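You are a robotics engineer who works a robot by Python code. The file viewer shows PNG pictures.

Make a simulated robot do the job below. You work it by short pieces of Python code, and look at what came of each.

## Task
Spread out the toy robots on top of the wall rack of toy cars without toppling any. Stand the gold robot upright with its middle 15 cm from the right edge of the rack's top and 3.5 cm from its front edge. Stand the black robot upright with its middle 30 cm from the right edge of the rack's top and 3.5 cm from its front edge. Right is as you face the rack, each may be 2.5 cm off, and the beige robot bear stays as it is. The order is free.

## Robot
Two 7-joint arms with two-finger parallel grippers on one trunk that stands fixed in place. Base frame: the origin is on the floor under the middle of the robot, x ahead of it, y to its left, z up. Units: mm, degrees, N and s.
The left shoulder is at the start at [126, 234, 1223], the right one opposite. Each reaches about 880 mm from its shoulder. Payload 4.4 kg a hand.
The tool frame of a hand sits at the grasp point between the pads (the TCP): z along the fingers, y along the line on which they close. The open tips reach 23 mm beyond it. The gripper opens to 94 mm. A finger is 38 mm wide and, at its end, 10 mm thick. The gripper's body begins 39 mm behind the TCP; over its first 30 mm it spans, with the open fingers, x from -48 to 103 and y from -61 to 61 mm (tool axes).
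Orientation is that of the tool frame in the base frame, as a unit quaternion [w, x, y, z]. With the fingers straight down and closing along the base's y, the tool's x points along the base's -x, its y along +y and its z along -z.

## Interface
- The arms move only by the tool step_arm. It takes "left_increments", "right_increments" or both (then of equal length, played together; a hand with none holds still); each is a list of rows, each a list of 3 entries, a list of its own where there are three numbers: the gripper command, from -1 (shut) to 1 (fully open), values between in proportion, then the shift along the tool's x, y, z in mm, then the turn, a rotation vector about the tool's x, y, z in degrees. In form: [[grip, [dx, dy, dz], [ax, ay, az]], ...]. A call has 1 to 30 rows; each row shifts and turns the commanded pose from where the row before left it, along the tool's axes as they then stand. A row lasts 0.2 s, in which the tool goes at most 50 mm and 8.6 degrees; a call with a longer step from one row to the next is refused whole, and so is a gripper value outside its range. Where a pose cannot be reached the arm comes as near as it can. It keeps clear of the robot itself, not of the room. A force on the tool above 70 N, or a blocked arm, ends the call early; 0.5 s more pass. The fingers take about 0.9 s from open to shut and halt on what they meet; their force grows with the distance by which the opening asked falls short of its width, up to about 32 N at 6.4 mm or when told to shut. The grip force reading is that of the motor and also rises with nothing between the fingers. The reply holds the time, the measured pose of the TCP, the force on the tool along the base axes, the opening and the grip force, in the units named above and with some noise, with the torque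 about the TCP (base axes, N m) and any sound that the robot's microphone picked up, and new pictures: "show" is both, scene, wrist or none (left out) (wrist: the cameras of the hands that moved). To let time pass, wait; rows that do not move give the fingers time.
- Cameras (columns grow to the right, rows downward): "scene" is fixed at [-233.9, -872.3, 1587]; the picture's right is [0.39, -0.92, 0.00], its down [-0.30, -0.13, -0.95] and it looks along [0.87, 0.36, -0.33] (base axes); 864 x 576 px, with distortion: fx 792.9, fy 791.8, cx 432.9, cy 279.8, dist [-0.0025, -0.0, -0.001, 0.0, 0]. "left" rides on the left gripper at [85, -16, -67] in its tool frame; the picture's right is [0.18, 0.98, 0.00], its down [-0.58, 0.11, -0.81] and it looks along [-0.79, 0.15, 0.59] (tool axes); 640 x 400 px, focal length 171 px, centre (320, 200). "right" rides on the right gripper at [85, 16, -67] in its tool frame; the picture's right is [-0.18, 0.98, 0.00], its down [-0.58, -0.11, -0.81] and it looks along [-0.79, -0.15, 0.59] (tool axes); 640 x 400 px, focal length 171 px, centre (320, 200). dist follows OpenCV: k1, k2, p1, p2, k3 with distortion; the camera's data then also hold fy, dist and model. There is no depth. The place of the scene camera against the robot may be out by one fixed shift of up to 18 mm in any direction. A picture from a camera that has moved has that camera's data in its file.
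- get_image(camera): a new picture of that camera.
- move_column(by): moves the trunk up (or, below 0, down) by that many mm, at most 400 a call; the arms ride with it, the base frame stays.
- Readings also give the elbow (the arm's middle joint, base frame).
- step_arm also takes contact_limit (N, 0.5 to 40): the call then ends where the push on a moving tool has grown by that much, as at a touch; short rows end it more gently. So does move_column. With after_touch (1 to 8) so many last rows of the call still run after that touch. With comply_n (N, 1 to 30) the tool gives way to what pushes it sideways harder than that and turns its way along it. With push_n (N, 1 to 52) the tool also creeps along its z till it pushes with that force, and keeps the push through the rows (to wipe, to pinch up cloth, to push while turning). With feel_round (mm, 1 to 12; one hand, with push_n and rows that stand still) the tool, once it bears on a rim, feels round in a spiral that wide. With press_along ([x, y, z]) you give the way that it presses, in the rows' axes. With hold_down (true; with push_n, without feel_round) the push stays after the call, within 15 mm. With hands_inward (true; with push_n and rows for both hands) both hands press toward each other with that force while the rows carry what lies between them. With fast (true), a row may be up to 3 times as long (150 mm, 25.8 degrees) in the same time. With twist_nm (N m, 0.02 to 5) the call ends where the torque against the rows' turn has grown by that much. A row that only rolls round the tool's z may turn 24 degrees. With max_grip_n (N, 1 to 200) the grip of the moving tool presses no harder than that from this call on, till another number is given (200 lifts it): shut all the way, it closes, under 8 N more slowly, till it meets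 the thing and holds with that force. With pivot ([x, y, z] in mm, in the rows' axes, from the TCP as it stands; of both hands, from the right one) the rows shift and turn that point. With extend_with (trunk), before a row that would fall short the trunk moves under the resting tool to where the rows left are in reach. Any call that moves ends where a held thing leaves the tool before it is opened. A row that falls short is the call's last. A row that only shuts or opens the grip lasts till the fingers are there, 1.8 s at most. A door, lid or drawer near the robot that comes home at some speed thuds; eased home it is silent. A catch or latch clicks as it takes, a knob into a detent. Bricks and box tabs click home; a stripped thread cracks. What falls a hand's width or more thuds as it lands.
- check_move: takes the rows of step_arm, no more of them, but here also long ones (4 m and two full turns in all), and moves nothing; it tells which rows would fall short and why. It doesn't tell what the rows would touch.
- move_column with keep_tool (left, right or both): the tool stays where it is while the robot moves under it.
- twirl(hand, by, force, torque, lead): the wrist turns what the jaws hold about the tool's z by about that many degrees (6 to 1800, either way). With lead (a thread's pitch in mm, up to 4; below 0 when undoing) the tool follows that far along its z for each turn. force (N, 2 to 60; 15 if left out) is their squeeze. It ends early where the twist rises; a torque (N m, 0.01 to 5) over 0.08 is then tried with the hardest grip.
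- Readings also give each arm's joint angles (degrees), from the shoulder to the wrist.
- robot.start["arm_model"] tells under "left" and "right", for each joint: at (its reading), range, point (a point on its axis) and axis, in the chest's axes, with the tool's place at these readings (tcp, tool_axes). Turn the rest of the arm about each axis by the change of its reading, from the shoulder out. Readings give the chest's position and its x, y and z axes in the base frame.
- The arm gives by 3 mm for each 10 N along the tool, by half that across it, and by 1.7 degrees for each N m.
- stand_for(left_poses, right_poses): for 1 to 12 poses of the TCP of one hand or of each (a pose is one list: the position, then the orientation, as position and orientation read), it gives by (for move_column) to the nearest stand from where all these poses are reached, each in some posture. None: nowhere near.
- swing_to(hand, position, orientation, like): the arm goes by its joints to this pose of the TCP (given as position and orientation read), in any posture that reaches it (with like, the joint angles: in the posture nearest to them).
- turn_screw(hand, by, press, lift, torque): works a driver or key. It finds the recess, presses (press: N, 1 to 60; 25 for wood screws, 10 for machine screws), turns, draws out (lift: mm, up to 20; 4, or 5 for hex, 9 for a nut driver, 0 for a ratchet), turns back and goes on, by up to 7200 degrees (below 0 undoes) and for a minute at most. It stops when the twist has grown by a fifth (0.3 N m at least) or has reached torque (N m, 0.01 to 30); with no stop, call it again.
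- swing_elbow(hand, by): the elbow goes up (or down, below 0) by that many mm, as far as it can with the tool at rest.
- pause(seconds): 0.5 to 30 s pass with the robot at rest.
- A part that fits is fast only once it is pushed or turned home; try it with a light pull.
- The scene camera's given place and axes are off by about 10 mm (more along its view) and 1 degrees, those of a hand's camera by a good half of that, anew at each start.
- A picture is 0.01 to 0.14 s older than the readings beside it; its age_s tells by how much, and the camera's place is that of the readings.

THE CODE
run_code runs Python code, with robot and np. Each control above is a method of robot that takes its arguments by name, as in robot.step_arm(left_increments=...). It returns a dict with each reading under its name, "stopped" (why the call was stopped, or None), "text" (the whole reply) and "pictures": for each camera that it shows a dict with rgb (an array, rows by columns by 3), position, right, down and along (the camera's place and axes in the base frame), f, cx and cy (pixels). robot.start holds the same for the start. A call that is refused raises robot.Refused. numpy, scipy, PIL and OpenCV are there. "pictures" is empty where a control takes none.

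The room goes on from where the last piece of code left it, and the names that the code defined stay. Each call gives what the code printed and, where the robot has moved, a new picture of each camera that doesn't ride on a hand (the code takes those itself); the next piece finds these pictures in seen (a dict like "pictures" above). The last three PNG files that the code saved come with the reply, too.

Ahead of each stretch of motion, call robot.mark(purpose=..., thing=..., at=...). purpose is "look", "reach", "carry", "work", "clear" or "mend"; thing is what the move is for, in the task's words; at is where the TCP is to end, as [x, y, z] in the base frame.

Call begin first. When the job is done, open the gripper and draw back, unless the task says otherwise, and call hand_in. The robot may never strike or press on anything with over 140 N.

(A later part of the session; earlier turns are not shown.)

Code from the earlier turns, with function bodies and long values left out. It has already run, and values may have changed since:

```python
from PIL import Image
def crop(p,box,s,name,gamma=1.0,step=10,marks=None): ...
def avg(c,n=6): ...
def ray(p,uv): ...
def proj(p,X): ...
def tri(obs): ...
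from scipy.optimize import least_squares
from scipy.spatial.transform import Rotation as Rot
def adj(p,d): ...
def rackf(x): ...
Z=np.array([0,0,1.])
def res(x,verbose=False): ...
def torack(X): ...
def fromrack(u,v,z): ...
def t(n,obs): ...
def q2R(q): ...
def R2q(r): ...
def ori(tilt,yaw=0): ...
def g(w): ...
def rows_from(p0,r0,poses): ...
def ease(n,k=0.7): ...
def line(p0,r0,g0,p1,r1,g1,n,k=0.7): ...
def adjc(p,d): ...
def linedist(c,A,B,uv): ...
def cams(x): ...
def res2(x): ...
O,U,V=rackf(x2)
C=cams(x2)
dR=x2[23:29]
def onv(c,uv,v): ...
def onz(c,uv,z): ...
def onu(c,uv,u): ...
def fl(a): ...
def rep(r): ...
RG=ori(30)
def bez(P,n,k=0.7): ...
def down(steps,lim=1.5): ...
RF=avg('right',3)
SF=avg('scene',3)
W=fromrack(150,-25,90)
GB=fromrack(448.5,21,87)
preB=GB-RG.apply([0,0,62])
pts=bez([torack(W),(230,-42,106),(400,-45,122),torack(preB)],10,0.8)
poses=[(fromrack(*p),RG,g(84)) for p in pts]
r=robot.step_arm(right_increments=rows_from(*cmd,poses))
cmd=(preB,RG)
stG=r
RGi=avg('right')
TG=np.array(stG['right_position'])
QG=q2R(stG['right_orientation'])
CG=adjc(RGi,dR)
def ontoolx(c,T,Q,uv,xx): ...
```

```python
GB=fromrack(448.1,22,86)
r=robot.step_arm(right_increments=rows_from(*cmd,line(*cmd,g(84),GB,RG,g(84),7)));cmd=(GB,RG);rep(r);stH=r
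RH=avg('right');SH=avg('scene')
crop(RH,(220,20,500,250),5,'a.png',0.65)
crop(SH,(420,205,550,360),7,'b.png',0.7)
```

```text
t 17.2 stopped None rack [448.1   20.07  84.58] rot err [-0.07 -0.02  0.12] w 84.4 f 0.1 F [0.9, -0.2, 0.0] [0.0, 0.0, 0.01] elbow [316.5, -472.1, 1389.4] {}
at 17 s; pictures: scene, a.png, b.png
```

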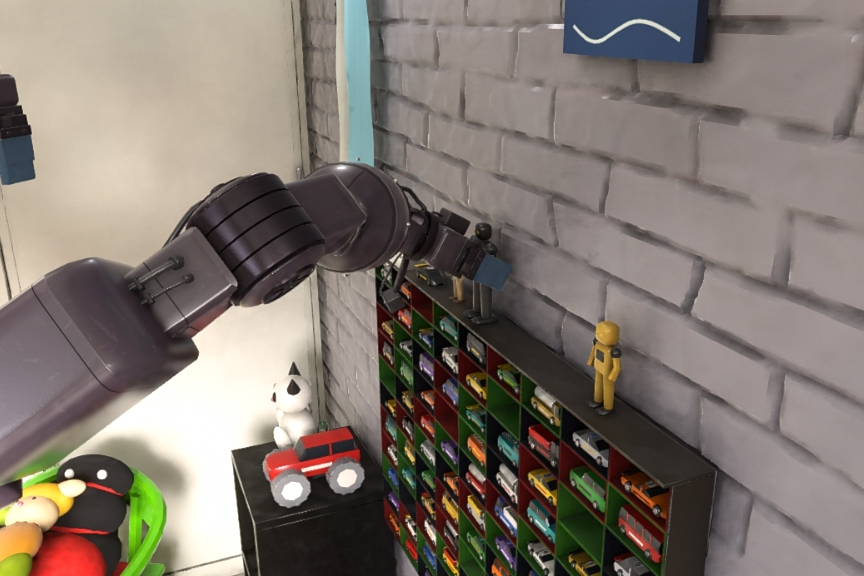

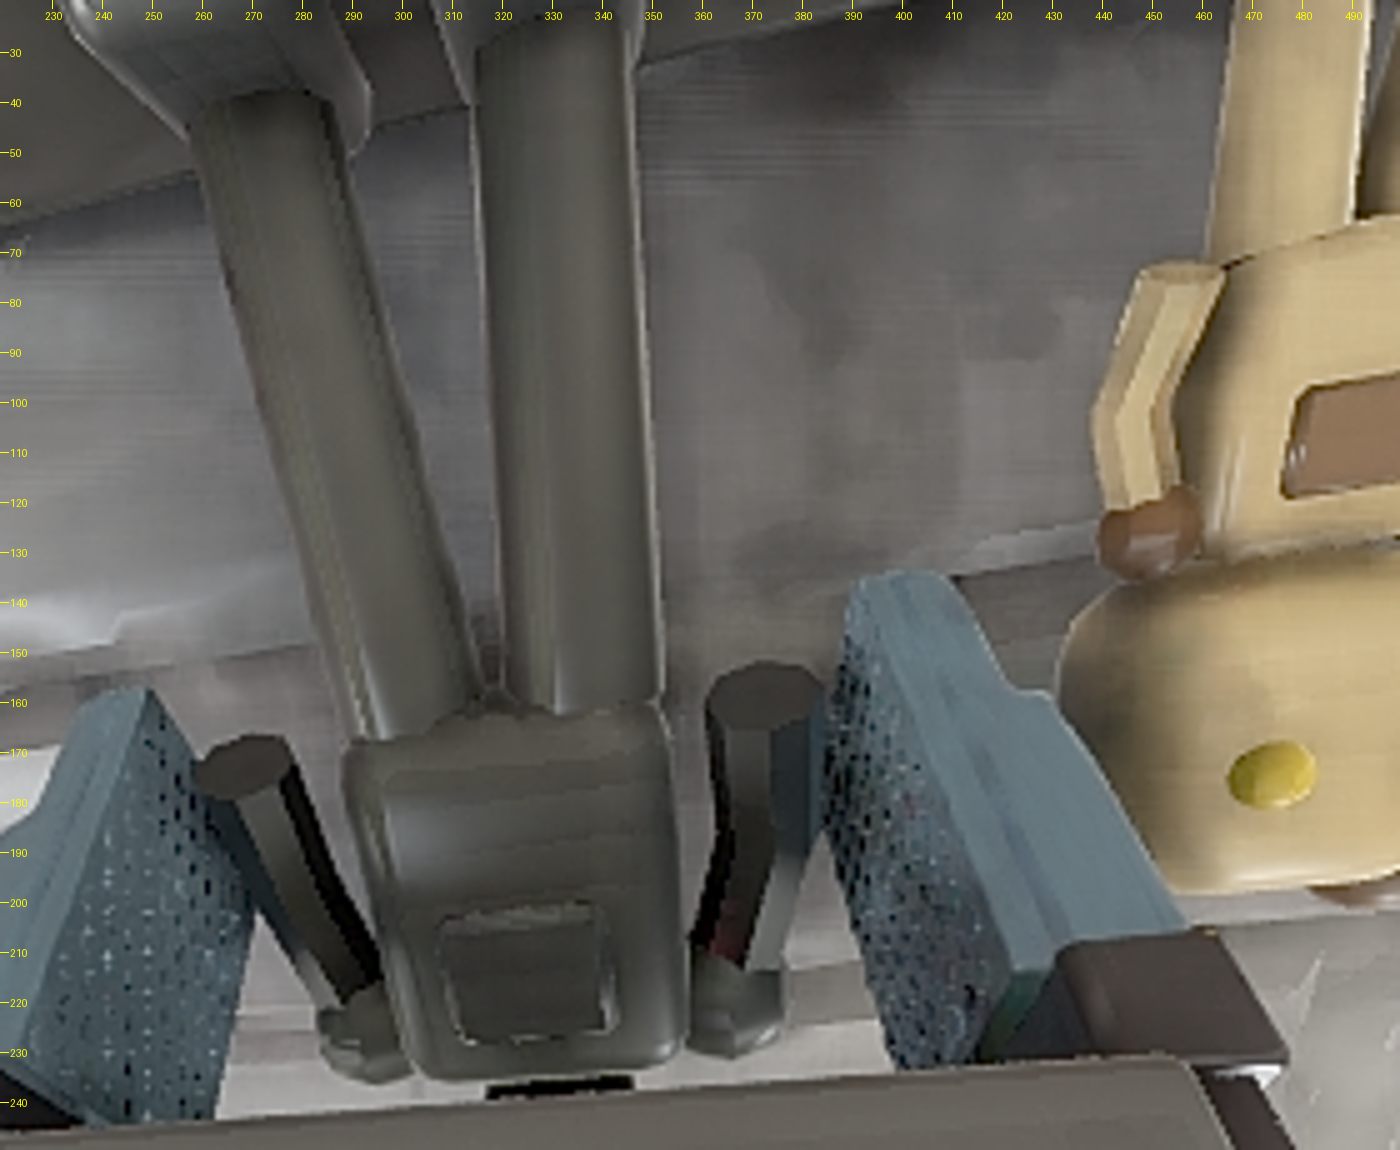

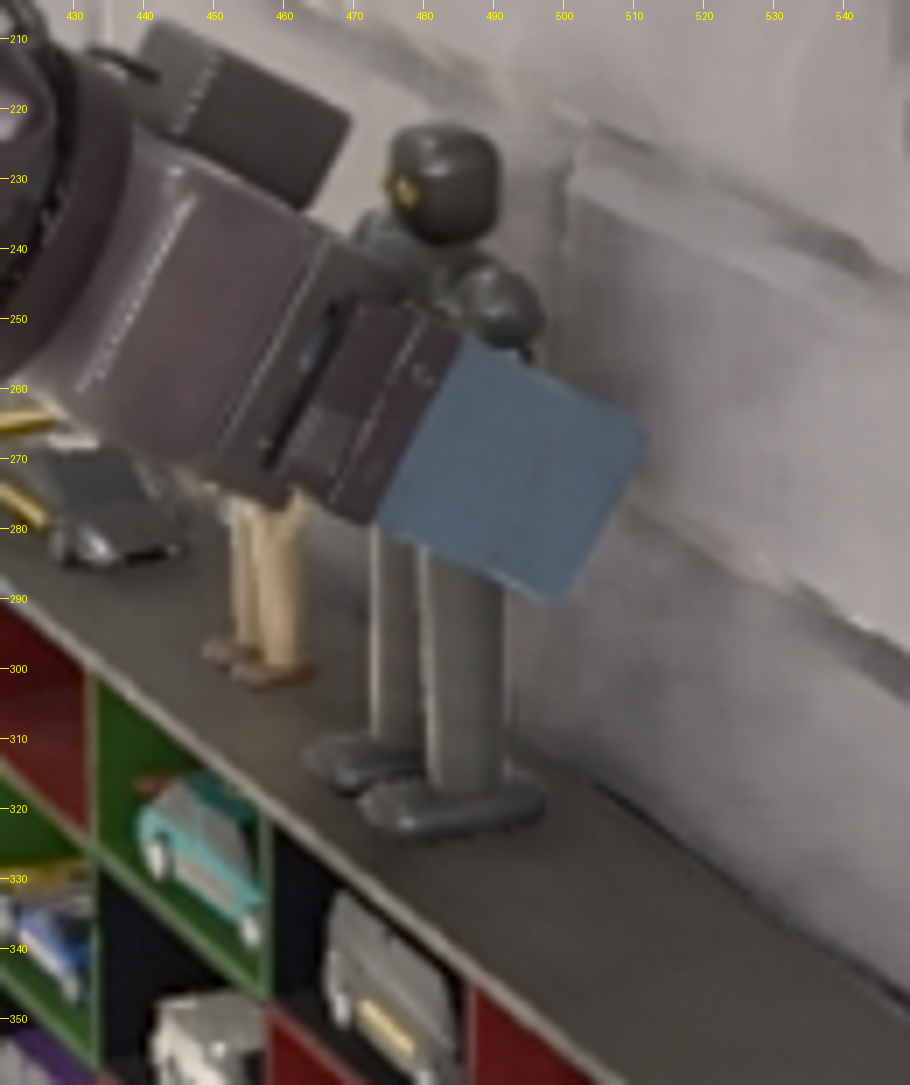

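```python
r=robot.step_arm(right_increments=[[-1,[0,0,0],[0,0,0]]],max_grip_n=7.5);rep(r);stI=r
RI=avg('right',3)
crop(RI,(220,20,500,250),5,'a.png',0.65)
t('black head',[(C['S'],(483,230.7)),(CG,(327.3,181.3))])
print(onu(C['S'],(486,316),436.5),onu(C['S'],(471,320),436.5),onu(C['S'],(497,319),436.5))
```

```text
t 18.6 stopped None rack [448.31  19.86  84.68] rot err [-0.16 -0.13  0.05] w 71.8 f 6.9 F [-0.3, 0.2, -0.4] [-0.03, -0.02, 0.0] elbow [316.5, -472.1, 1389.4] {'left_mean force': [-0.05, -0.03, 0.12], 'right_mean force': [-0.07, -0.21, 0.04]}
black head [ 760.9 -535.5 1293.3] [448.06  31.03 131.98] [array([-0.2, -0.5]), array([-0.4, -0.7])]
[436.5   31.52   8.17] [436.5    7.94   5.95] [436.5   49.15   0.67]
at 19 s; pictures: scene, a.png
```

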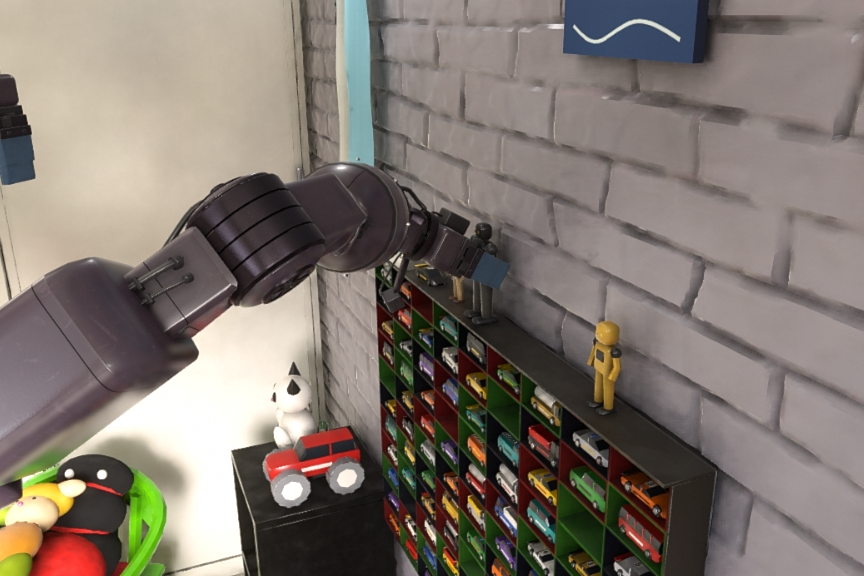

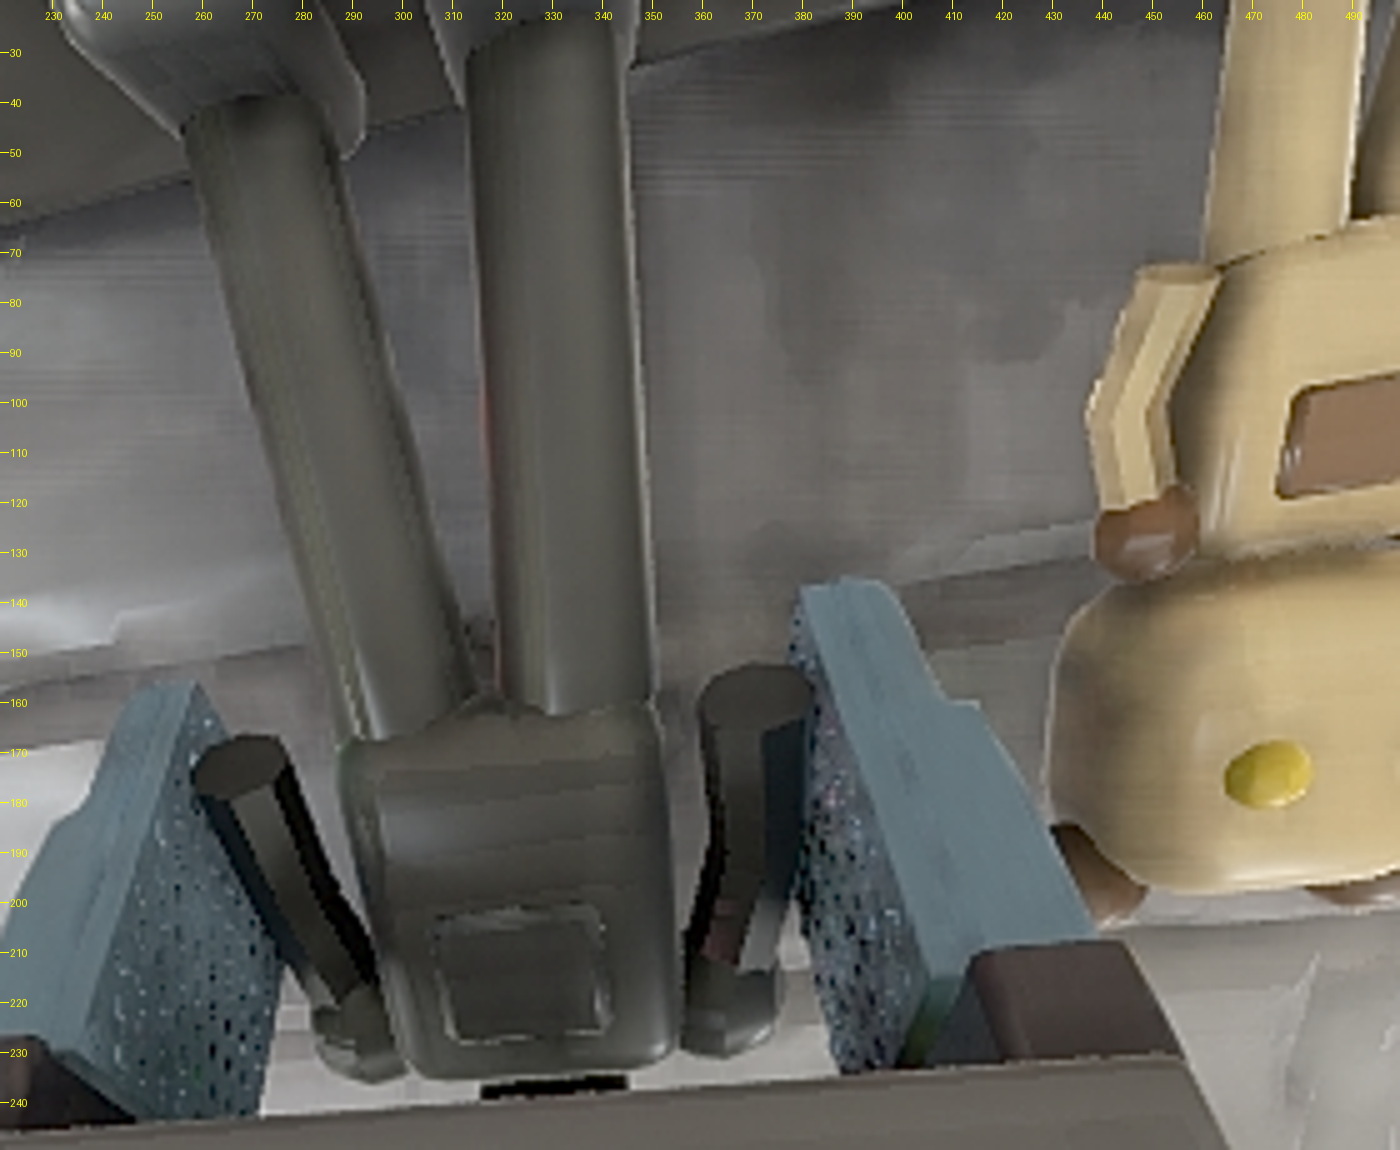

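```python
robot.mark(purpose="carry",thing="black robot",at=fl(fromrack(300,26,86)))
pts=bez([(448.1,22,86),(448.1,22,111),(432,22,108),(318,26,109),(300,26,94)],9,0.9)
poses=[(fromrack(*p),RG,-1) for p in pts]
r=robot.step_arm(right_increments=rows_from(*cmd,poses),max_grip_n=12);cmd=(poses[-1][0],RG);rep(r)
RJ=avg('right',3);SJ=avg('scene',3)
crop(RJ,(220,20,500,250),5,'a.png',0.65)
crop(SJ,(440,215,650,425),5,'b.png',0.7,marks=[proj(C['S'],fromrack(300,35,z)) for z in (0,8,140)])
```

```text
t 20.4 stopped stopped in row 8 (right hand): the held thing left the tool; the commanded pose is now the measured one rack [321.96  25.54  99.98] rot err [-0.2  -0.07  0.2 ] w 69.1 f 10.0 F [0.1, 0.2, 1.0] [-0.01, -0.02, 0.01] elbow [224.1, -549.2, 1372.0] {}
at 20 s; pictures: scene, a.png, b.png
```

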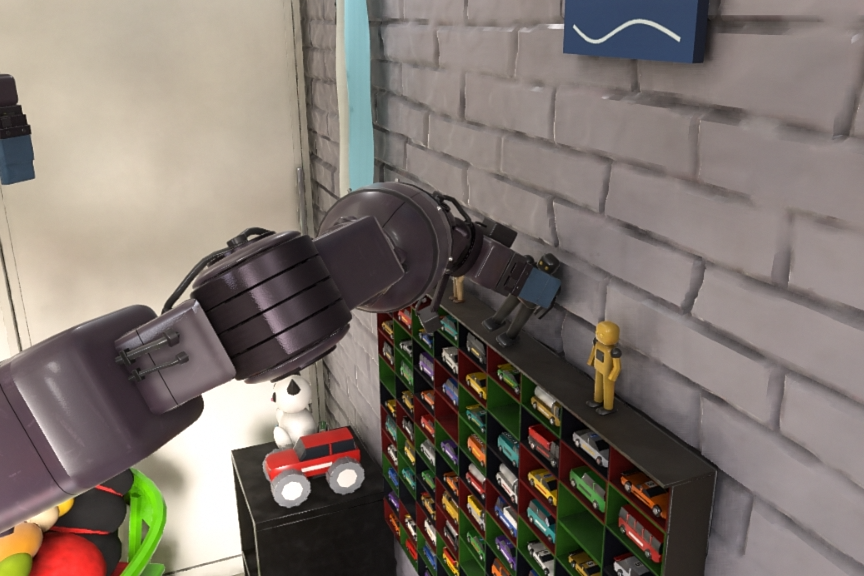

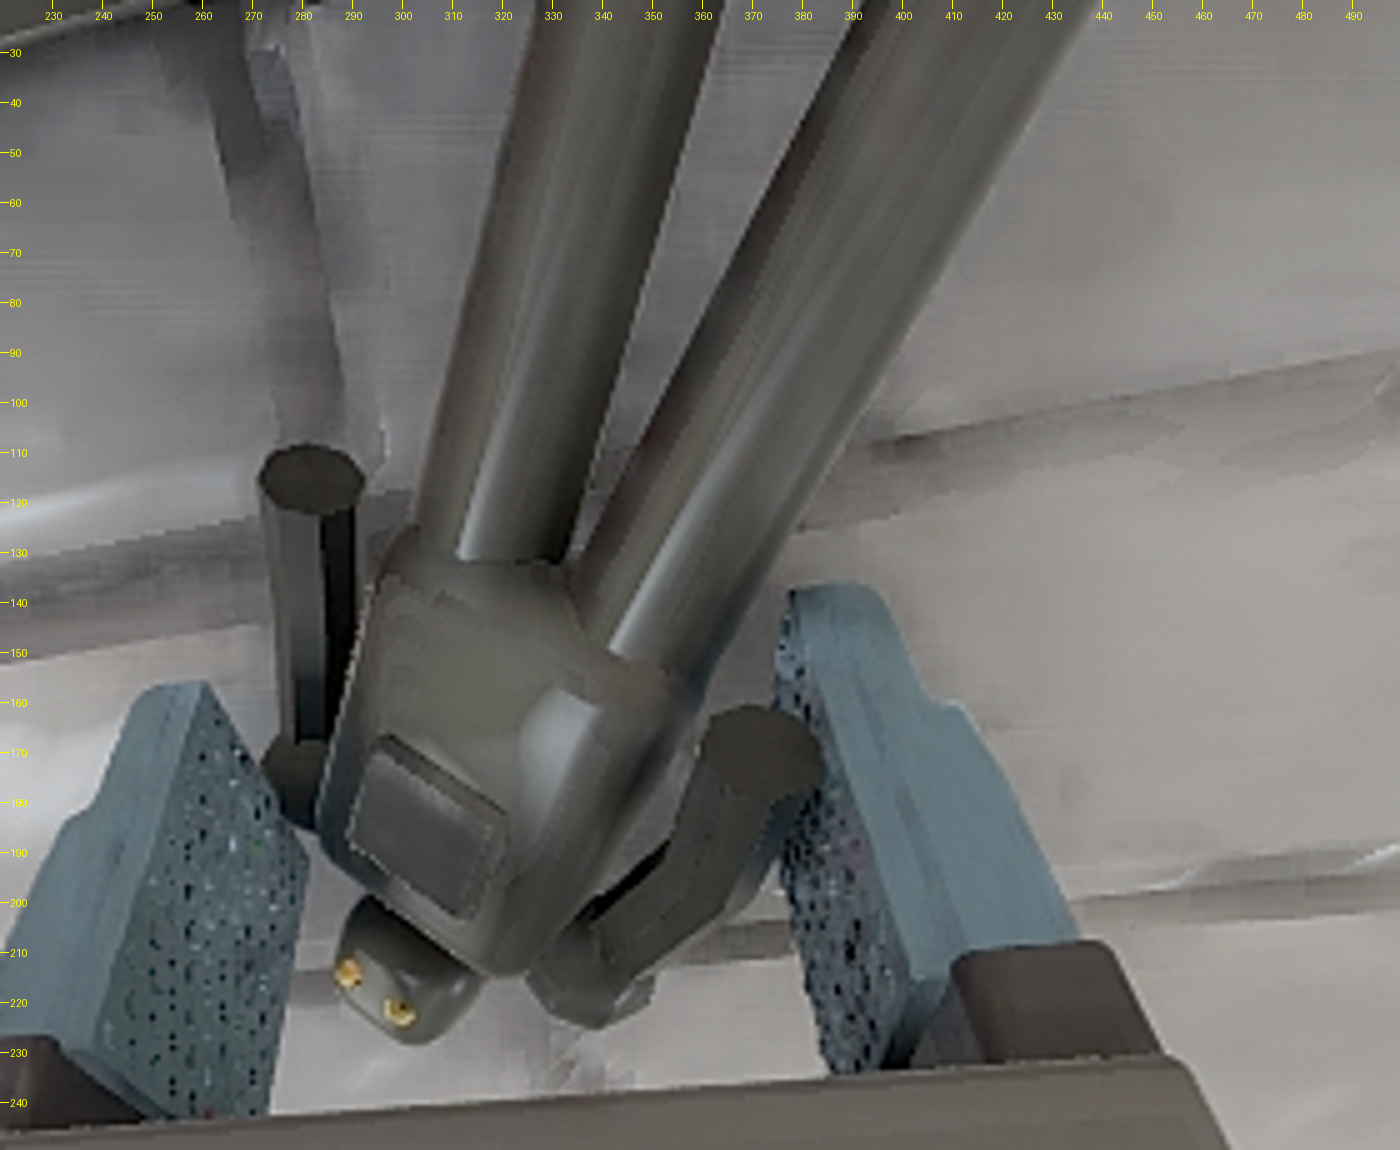

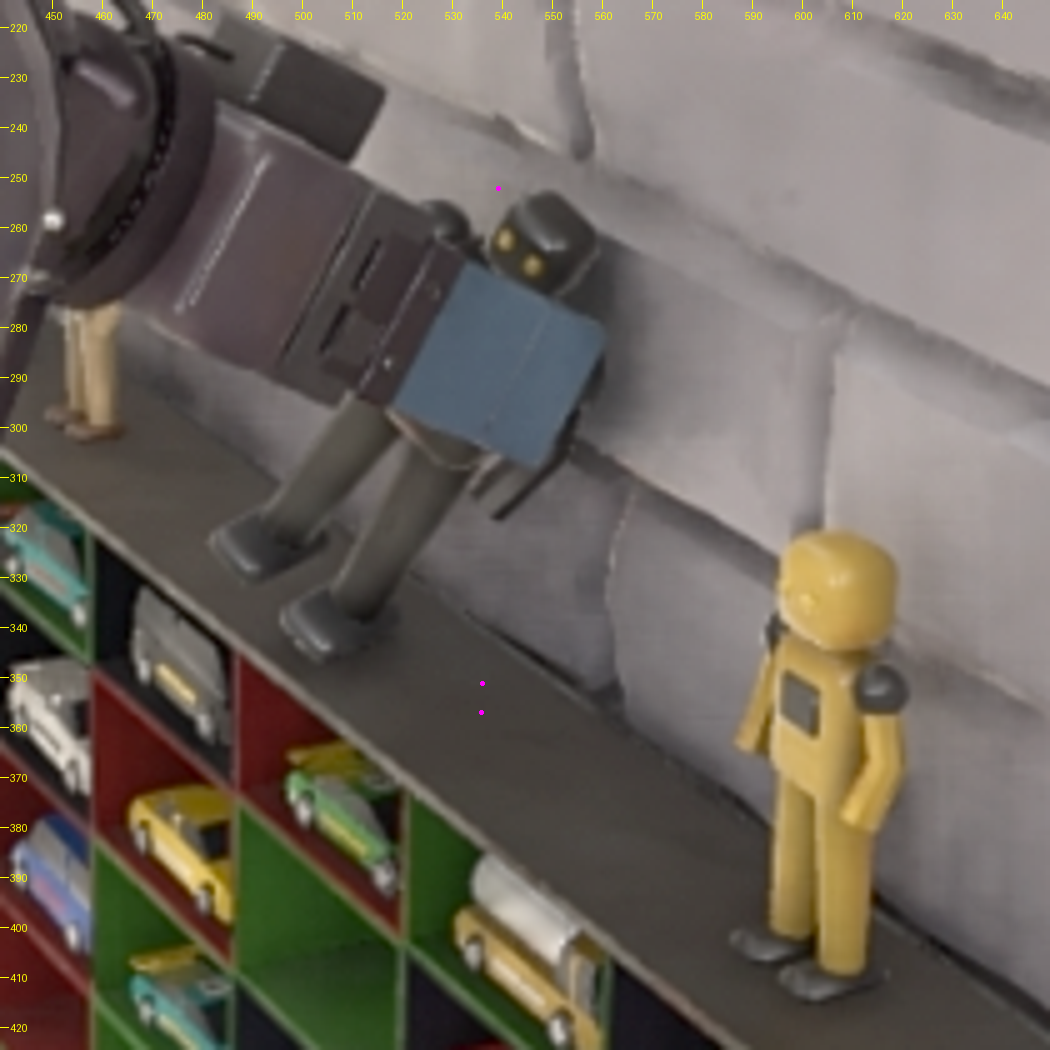

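```python
stJ=r;print(r['text'])
RK=avg('right',4);SK=avg('scene',4);LK=avg('left',4)
print(np.abs(RK['rgb'].astype(float)-RJ['rgb'])[20:240,250:450].mean())
crop(RK,(200,0,520,250),5,'a.png',0.55)
crop(SK,(470,240,580,360),10,'b.png',0.6)
crop(LK,(0,110,150,230),9,'c.png',0.55)
```

```text
t: 20.4
left_position: [383.1, -62.7, 1428.9]
left_orientation: [0.0, 0.0, 1.0, -0.002]
left_contact_force: [-0.5, 0.7, -0.1]
left_ft_torque: [0.01, 0.01, 0.01]
left_grip_width: 93.9
left_finger_force: 0.1
left_joint angles: [130.4, 33.6, -48.0, 93.8, -53.3, 114.6, -74.6]
left_elbow: [439.9, 241.0, 1428.5]
right_position: [667.6, -620.5, 1261.3]
right_orientation: [0.463, 0.333, 0.799, -0.19]
right_contact_force: [0.1, 0.2, 1.0]
right_ft_torque: [-0.01, -0.02, 0.01]
right_grip_width: 69.1
right_finger_force: 10.0
right_joint angles: [-33.9, 124.8, 41.3, 86.0, 60.8, -55.7, 77.9]
right_elbow: [224.1, -549.2, 1372.0]
right joints allow a turn about the tool's z of: [90.0, -260.0]
trunk travel left (down, up): [-204.0, 184.0]
chest position: [83.1, 0.0, 1196.2]
chest axes: [[0.9789, 0.0002, -0.2046], [-0.0001, 1.0, 0.0002], [0.2046, -0.0002, 0.9789]]
stopped in row 8 (right hand): the held thing left the tool; the commanded pose is now the measured one
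2.7451060606060604
at 20 s; pictures: a.png, b.png, c.png
```

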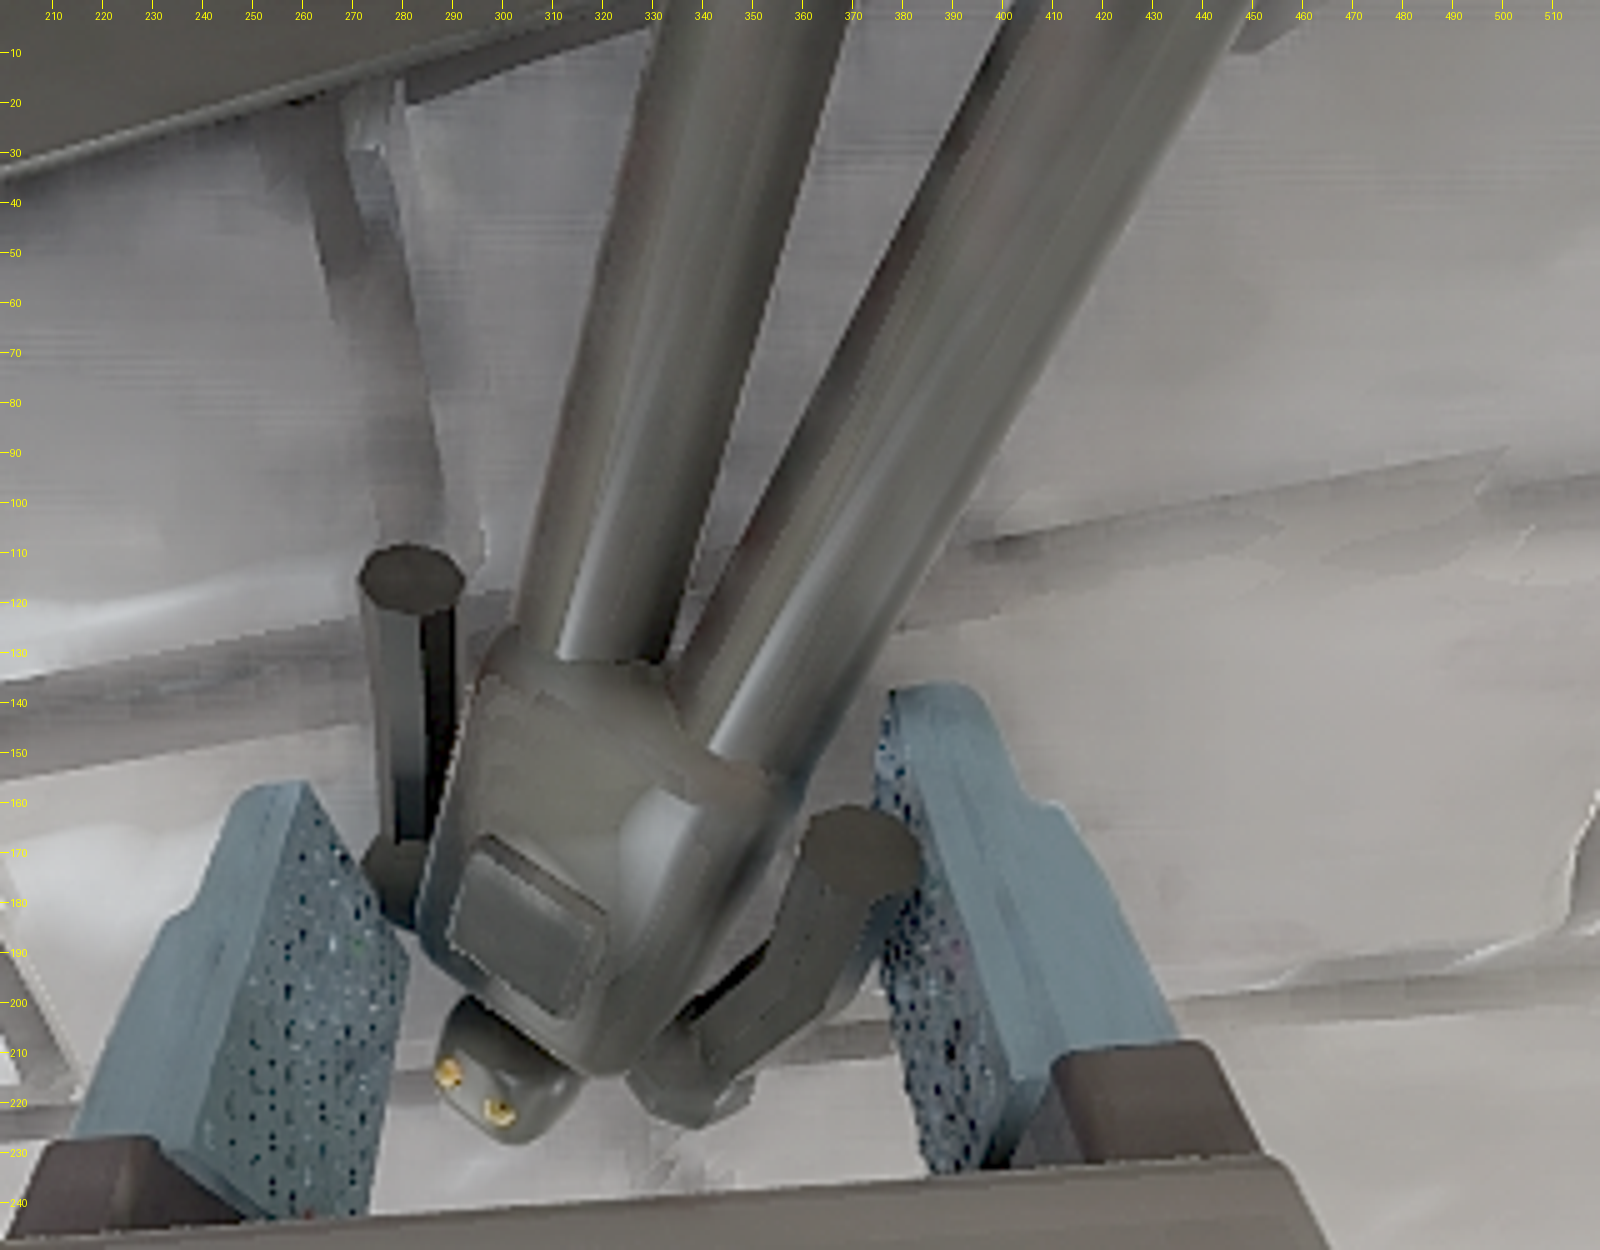

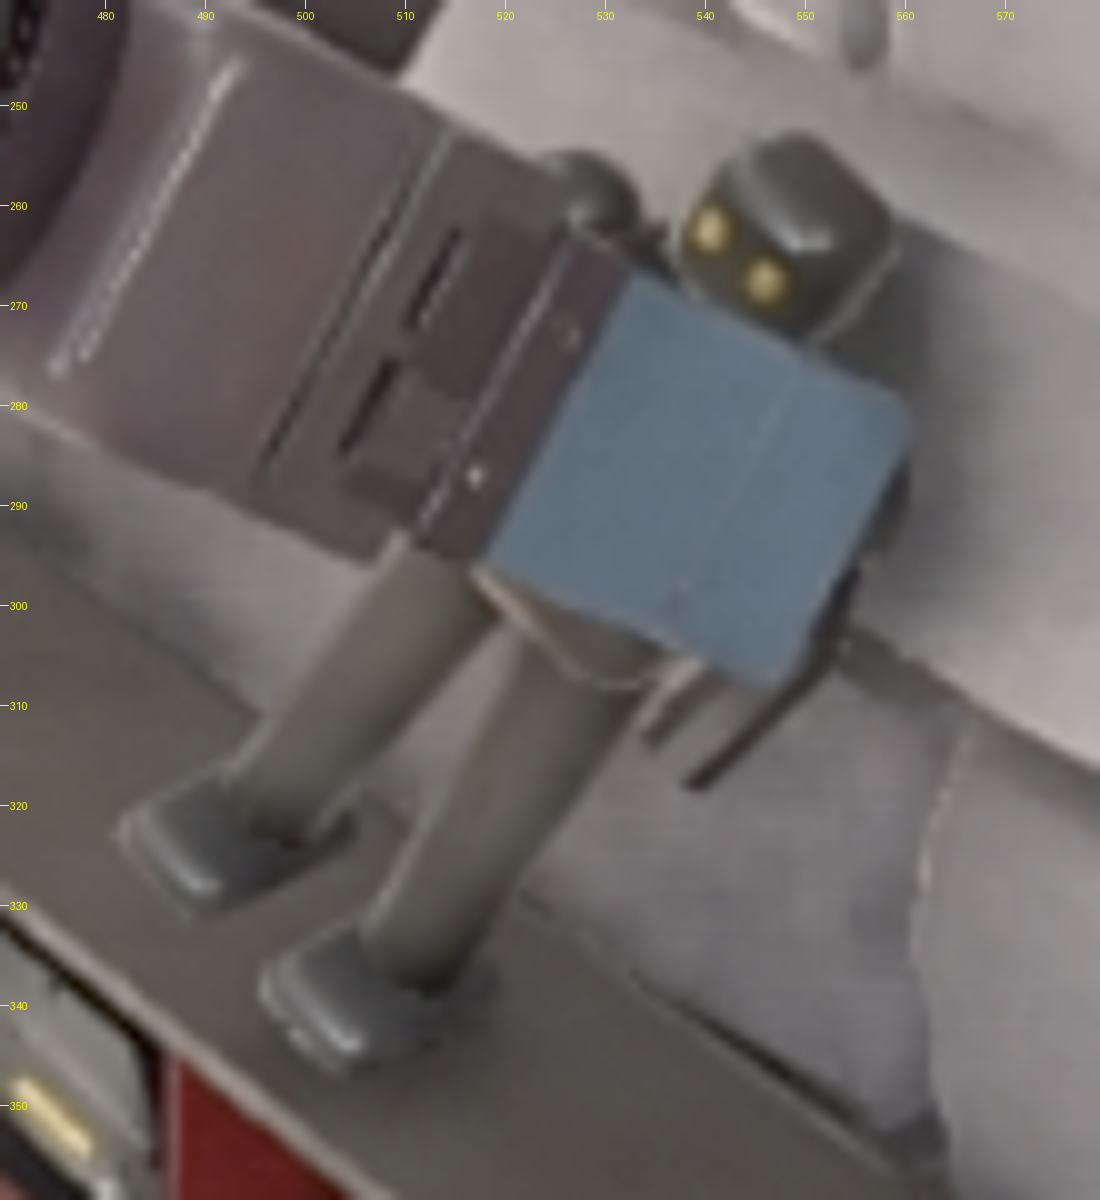

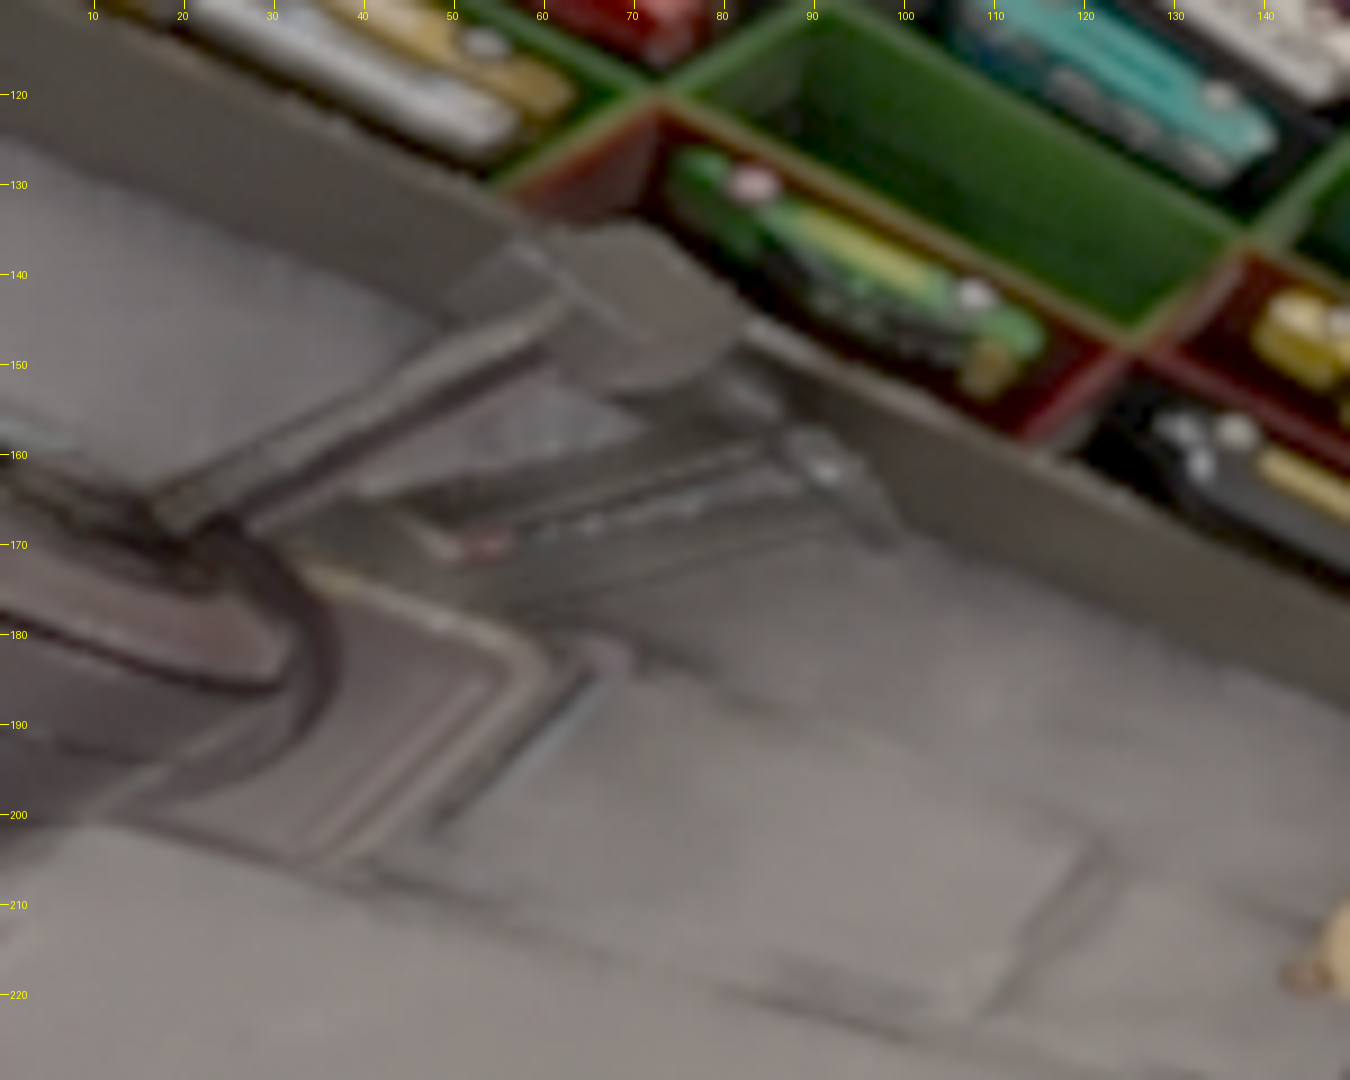

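```python
TH=np.array(stH['right_position']);QH=q2R(stH['right_orientation']);CH=adjc(RH,dR)
TK=np.array(stJ['right_position']);QK=q2R(stJ['right_orientation']);CK=adjc(RK,dR);CS=C['S'];CA=C['A']
up={'eyeR':[(CA,(420.5,181.7)),(CG,(322,185.6)),(CS,(477.5,232))],
'eyeL':[(CA,(430.7,180.8)),(CG,(332.6,184.3)),(CS,(474.3,229.8))],
'handR':[(CA,(394,118)),(CG,(280,116.5)),(CH,(268.3,172.8))],
'handL':[(CA,(469.5,104.5)),(CG,(355,102.5)),(CH,(372.5,158.8))],
'c1':[(CH,(308.1,201.5)),(CG,(308.2,140)),(CA,(419.2,139.5))],
'c2':[(CH,(340.1,199.5)),(CG,(332.8,136.5)),(CA,(443,136.5))],
'c3':[(CH,(341.9,225.5)),(CG,(334.5,157.8)),(CA,(441.2,156.5))],
'c4':[(CH,(311.1,228.5)),(CG,(310.7,160.3)),(CA,(417.8,157.8))],
'head':[(CS,(483,230.7)),(CG,(327.3,181.3))],
'shR':[(CS,(490.3,248.5)),(CG,(298,164.5)),(CH,(292.5,226.5))],
'shL':[(CG,(353,157.5)),(CH,(366,221)),(CA,(452,155.5))]}
B0=fromrack(448.6,31,0)
M={}
for n,ob in up.items():
    X,e=tri(ob);M[n]=X-B0;print(n,torack(X)-[448.6,31,0],e)
def legmid(c,e1,e2):
    ns=[]
    for e in (e1,e2):
        n=np.cross(ray(c,e[0])[1],ray(c,e[1])[1]);ns.append(n/np.linalg.norm(n))
    n=ns[0]+ns[1];return c['position'],n/np.linalg.norm(n)
legsU={'R':legmid(CH,((260.1,59.5),(287.5,159.5)),((290.9,59.5),(313.9,149.5))),'L':legmid(CH,((314.7,49.5),(319.9,149.5)),((347.5,49.5),(352.1,149.5)))}
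sR=legmid(CS,((479.5,290.2),(480.9,313)),((491.6,293),(491.5,313)))
for z in (15,65):
    o,n=legsU['R'];X=np.linalg.solve(np.array([n,sR[1],Z]),[n@o,sR[1]@sR[0],O[2]+z]);M['legR%d'%z]=X-B0;vv=X@V
    o,n=legsU['L'];X2=np.linalg.solve(np.array([n,V,Z]),[n@o,vv,O[2]+z]);M['legL%d'%z]=X2-B0
    print(torack(X)-[448.6,31,0],torack(X2)-[448.6,31,0])
def fitpose(pts,legs,x0):
    def f(y):
        Rr=Rot.from_rotvec(y[3:]);e=[]
        for n,c,uv,s in pts: e+=list((proj(c,y[:3]+Rr.apply(M[n]))-uv)/s)
        for s,(o,n) in legs:
            for z in (15,65): e.append((y[:3]+Rr.apply(M['leg%s%d'%(s,z)])-o)@n/0.7)
        return np.array(e)
    s=least_squares(f,x0);return s
ptsK=[('eyeR',CK,(289.1,214.3),1),('eyeL',CK,(299.3,221.7),1),('handR',CK,(281.7,115.3),1),('handL',CK,(371.7,169.7),1),('c1',CK,(295.8,167.5),2),('c2',CK,(320.5,183),2),('c3',CK,(312.1,203.5),2),('c4',CK,(289.3,187.5),2),
('eyeL',CS,(540.5,262.5),.6),('eyeR',CS,(545.9,267.7),.6),('head',CS,(548,263),1),('handR',CS,(536.3,316.3),1),('shL',CS,(527.3,260.7),1)]
legsK=[('R',legmid(CK,((330.5,0),(303.5,121.5)),((369.1,0),(333.9,127.5)))),('L',legmid(CK,((402.5,0),(337.5,129.5)),((448.5,0),(369.5,139.5)))),
('R',legmid(CS,((520,303.5),(506.7,331)),((532,312.5),(517.3,334)))),('L',legmid(CS,((508,295.5),(494,314)),((518.5,303),(503,319.5))))]
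s=fitpose(ptsK,legsK,np.r_[fromrack(360,20,10),0,0,0]);print(s.fun)
BK=s.x[:3];RB_=Rot.from_rotvec(s.x[3:])
def rv(d): return np.array([d@U,d@V,d[2]])
print('base',torack(BK),'rot',np.degrees(RB_.magnitude()),rv(np.degrees(s.x[3:])),'up',rv(RB_.apply(Z)),'left',rv(RB_.apply(U)),'back',rv(RB_.apply(V)))
for n in M:
    X=BK+RB_.apply(M[n]);print(n,torack(X),'tool',QK.inv().apply(X-TK))
for a in (-23,23):
    for b in (-22,18): print('foot',a,b,torack(BK+RB_.apply(U*a+V*b)))
```

```text
eyeR [ -4.96 -10.28 132.08] [array([0.1, 0.5]), array([-0.4, -1. ]), array([-0. , -0.3])]
eyeL [  5.01 -10.1  132.38] [array([0.4, 0.5]), array([-0.4, -0.6]), array([ 0.2, -0.1])]
handR [-30.61  -6.46  69.08] [array([-0.3,  0.7]), array([ 0.1, -1. ]), array([-0.1,  0.3])]
handL [31.05 -6.22 68.88] [array([-0.4,  1.2]), array([ 0.3, -1.2]), array([-0.4, -0.2])]
c1 [-9.41 -9.35 90.38] [array([-0.4,  1.5]), array([ 0.9, -1.4]), array([-0.8,  0.3])]
c2 [10.96 -9.41 90.88] [array([0.2, 0.9]), array([ 0.2, -1. ]), array([-0.7,  0.3])]
c3 [ 10.24 -11.53 108.28] [array([0.4, 1. ]), array([ 0.2, -0.8]), array([-0.7,  0.1])]
c4 [-10.2  -12.53 107.18] [array([-0.6, -0. ]), array([ 0.4, -1. ]), array([-0.1,  1. ])]
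head [ -0.54   0.03 131.98] [array([-0.2, -0.5]), array([-0.4, -0.7])]
shR [-26.    -0.6  112.18] [array([0.1, 0.1]), array([-0.3, -0.1]), array([0.6, 0.4])]
shL [ 26.33  -0.9  112.18] [array([ 0. , -0.8]), array([-0.1, -0.1]), array([-0.1,  0.8])]
[-13.13   0.21  15.  ] [14.72  0.21 15.  ]
[-9.68 -0.06 65.  ] [11.33 -0.06 65.  ]
[-1.32  0.12 -1.36  0.44 -0.23 -0.51  1.49 -1.5   0.85 -1.23  1.52  0.03 -0.04  0.43 -0.86 -0.34  0.81 -1.45  0.65 -0.55  0.63  0.05  1.59 -1.33
 -1.11 -1.06 -0.04  1.12  0.22  1.17  0.36  0.04  0.36  1.78]
base [366.03  18.74  13.37] rot 40.997120327749414 [ 7.32 32.29 24.18] up [-0.49  0.23  0.84] left [ 0.76 -0.35  0.54] back [ 0.42  0.91 -0.  ]
eyeR [293.09  41.68 121.67] tool [-26.95 -28.79   3.07]
eyeL [300.62  38.4  127.33] tool [-30.2  -21.23  -2.57]
handR [306.06  39.63  54.82] tool [ 32.05 -16.14  34.69]
handL [353.28  18.08  88.1 ] tool [14.13 31.27 -0.43]
c1 [310.55  34.46  84.22] tool [  9.16 -11.5   15.56]
c2 [325.81  27.35  95.69] tool [2.83 3.83 3.72]
c3 [315.83  29.7  109.93] tool [-10.72  -6.09  -1.38]
c4 [300.37  35.74  97.92] tool [ -3.38 -21.62   9.79]
head [300.85  49.45 123.95] tool [-32.78 -21.03   8.7 ]
shR [290.89  53.28  93.51] tool [ -8.34 -31.14  27.16]
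shL [330.66  34.57 121.89] tool [-23.47   8.79  -3.07]
legR15 [348.75  27.02  18.85] tool [69.66 26.4  41.86]
legL15 [369.99  17.21  33.96] tool [61.53 47.72 25.89]
legR65 [326.72  37.11  62.72] tool [26.53  4.56 28.64]
legL65 [342.74  29.71  74.12] tool [20.4  20.65 16.59]
foot -23 -22 [339.22   6.89   0.97]
foot -23 18 [356.08  43.16   0.84]
foot 23 -22 [374.3   -9.32  25.92]
foot 23 18 [391.16  26.96  25.79]
at 20 s; pictures: none, as the robot has not moved
```

```python
upv=RB_.apply(Z);ax=np.cross(upv,Z);ang=np.arcsin(np.linalg.norm(ax));ax/=np.linalg.norm(ax)
dl=np.cross(ax,upv);piv=BK+dl*(O[2]-BK[2])/dl[2]
print(np.degrees(ang),rv(ax),torack(piv),np.linalg.norm(piv-BK))
def pivpose(f,lift):
    Rr=Rot.from_rotvec(ax*ang*f);return piv+Rr.apply(TK-piv)+Z*lift,Rr*QK
def hull(w):
    P=[]
    for sx in (-19,19):
        for sy in (-1,1): P+=[(sx,sy*w/2,23),(sx,sy*(w/2+10),23),(sx,sy*(w/2+14),0),(sx,sy*(w/2+15),-39)]
    for sx in (-48,103):
        for sy in (-61,61): P+=[(sx,sy,-39),(sx,sy,-69)]
    return np.array(P,float)
def clr(p,q,w):
    X=np.array([torack(p+a) for a in q.apply(hull(w))]);over=X[X[:,1]>-5]
    return 'max v %.1f (fingers %.1f) max u %.1f min u %.1f min z over rack %.1f'%(X[:,1].max(),X[:16,1].max(),X[:,0].max(),X[:,0].min(),over[:,2].min() if len(over) else 999)
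for f in (0,.33,.66,1):
    p,q=pivpose(f,1.5*f);print(f,torack(p),clr(p,q,69))
relp=QK.inv().apply(BK-TK);relR=QK.inv()*RB_
def toolfor(u,v,z,yaw):
    Rb=Rot.from_rotvec(Z*np.radians(yaw));q=Rb*relR.inv();return fromrack(u,v,z)-q.apply(relp),q
p,q=pivpose(1,0);print('upright base',torack(p+q.apply(relp)),np.degrees((q*relR).as_rotvec()))
for yaw in (0,8,12,16,25):
    p,q=toolfor(300,34,0,yaw);print(yaw,torack(p),clr(p,q,82))
    poses=[(*pivpose(f,1.5*f),-1) for f in np.linspace(.1,1,10)]
    poses+=line(*poses[-1],p,q,-1,8)+[(p-q.apply([0,0,90]),q,1)]
    print(robot.check_move(right_increments=rows_from(TK,QK,poses))['text'])
for c in ((-19,-11,119),(-19,-11,69),(19,-11,69),(-11,-10,121),(-11,10,143),(-19,11,119),(0,0,75)):
    X=BK+RB_.apply(U*c[0]+V*c[1]+Z*c[2]);print(c,torack(X),QK.inv().apply(X-TK))
```

```text
32.85635696363266 [-0.43 -0.9   0.  ] [347.3   27.56   0.  ] 24.650026499653066
0 [321.96  25.54  99.98] max v 55.0 (fingers 55.0) max u 383.2 min u 260.6 min z over rack 71.8
0.33 [339.34  17.36 102.84] max v 46.5 (fingers 46.5) max u 411.8 min u 266.9 min z over rack 68.8
0.66 [356.8    9.13 102.05] max v 38.5 (fingers 38.5) max u 438.4 min u 273.8 min z over rack 63.0
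1 [374.23   0.93  97.46] max v 31.0 (fingers 31.0) max u 462.1 min u 281.8 min z over rack 54.6
upright base [369.6   17.06   0.  ] [ 0.    0.   24.87]
0 [310.99  21.31  95.96] max v 69.4 (fingers 69.4) max u 411.3 min u 253.2 min z over rack 50.0
every row is in reach
8 [309.11  19.91  95.96] max v 63.2 (fingers 63.2) max u 407.4 min u 241.0 min z over rack 50.0
every row is in reach
12 [308.11  19.31  95.96] max v 59.8 (fingers 59.8) max u 404.7 min u 233.6 min z over rack 50.0
every row is in reach
16 [307.06  18.78  95.96] max v 56.3 (fingers 56.3) max u 401.4 min u 226.5 min z over rack 50.0
every row is in reach
25 [304.59  17.86  95.96] max v 48.2 (fingers 48.2) max u 392.4 min u 212.0 min z over rack 50.0
every row is in reach
(-19, -11, 119) [288.5   42.96 103.07] [-11.48 -33.48  13.44]
(-19, -11, 69) [313.04  31.4   61.06] [30.77 -9.12 24.47]
(19, -11, 69) [342.02  18.01  81.68] [19.68 19.98  2.68]
(-11, -10, 121) [294.04  41.51 109.08] [-15.95 -27.91   9.2 ]
(-11, 10, 143) [291.67  64.73 127.5 ] [-43.51 -30.22  20.13]
(-19, 11, 119) [297.77  62.91 102.99] [-21.34 -24.23  30.8 ]
(0, 0, 75) [329.22  36.07  76.38] [15.23  7.13 20.93]
at 20 s; pictures: scene
```

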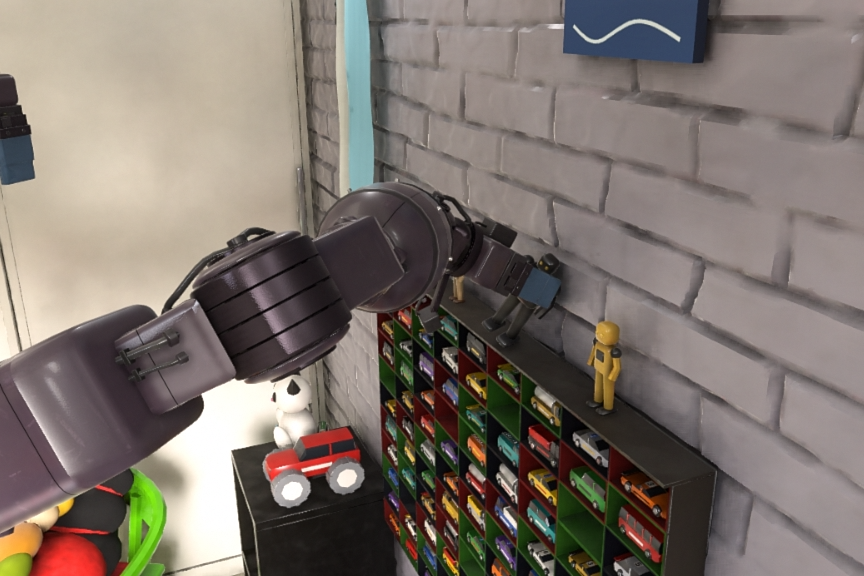

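```python
robot.mark(purpose="mend",thing="black robot",at=fl(pivpose(1,1.5)[0]))
poses=[(*pivpose(f,1.5*f),-1) for f in (0.04,0.11,0.2,0.28,0.34)]
r=robot.step_arm(right_increments=rows_from(TK,QK,poses),contact_limit=5);cmd=poses[-1][:2];rep(r);stL=r;print(torack(cmd[0]))
RL=avg('right',4);SL=avg('scene',4)
crop(RL,(200,0,520,250),5,'a.png',0.55)
crop(SL,(450,230,580,360),8,'b.png',0.6)
```

```text
t 21.8 stopped None rack [342.52  17.34 102.88] rot err [ 4.91 -4.88 -8.57] w 64.2 f 12.0 F [-0.6, -0.6, 0.5] [-0.04, -0.02, 0.01] elbow [237.3, -535.9, 1383.4] {}
[339.87  17.11 102.87]
at 22 s; pictures: scene, a.png, b.png
```

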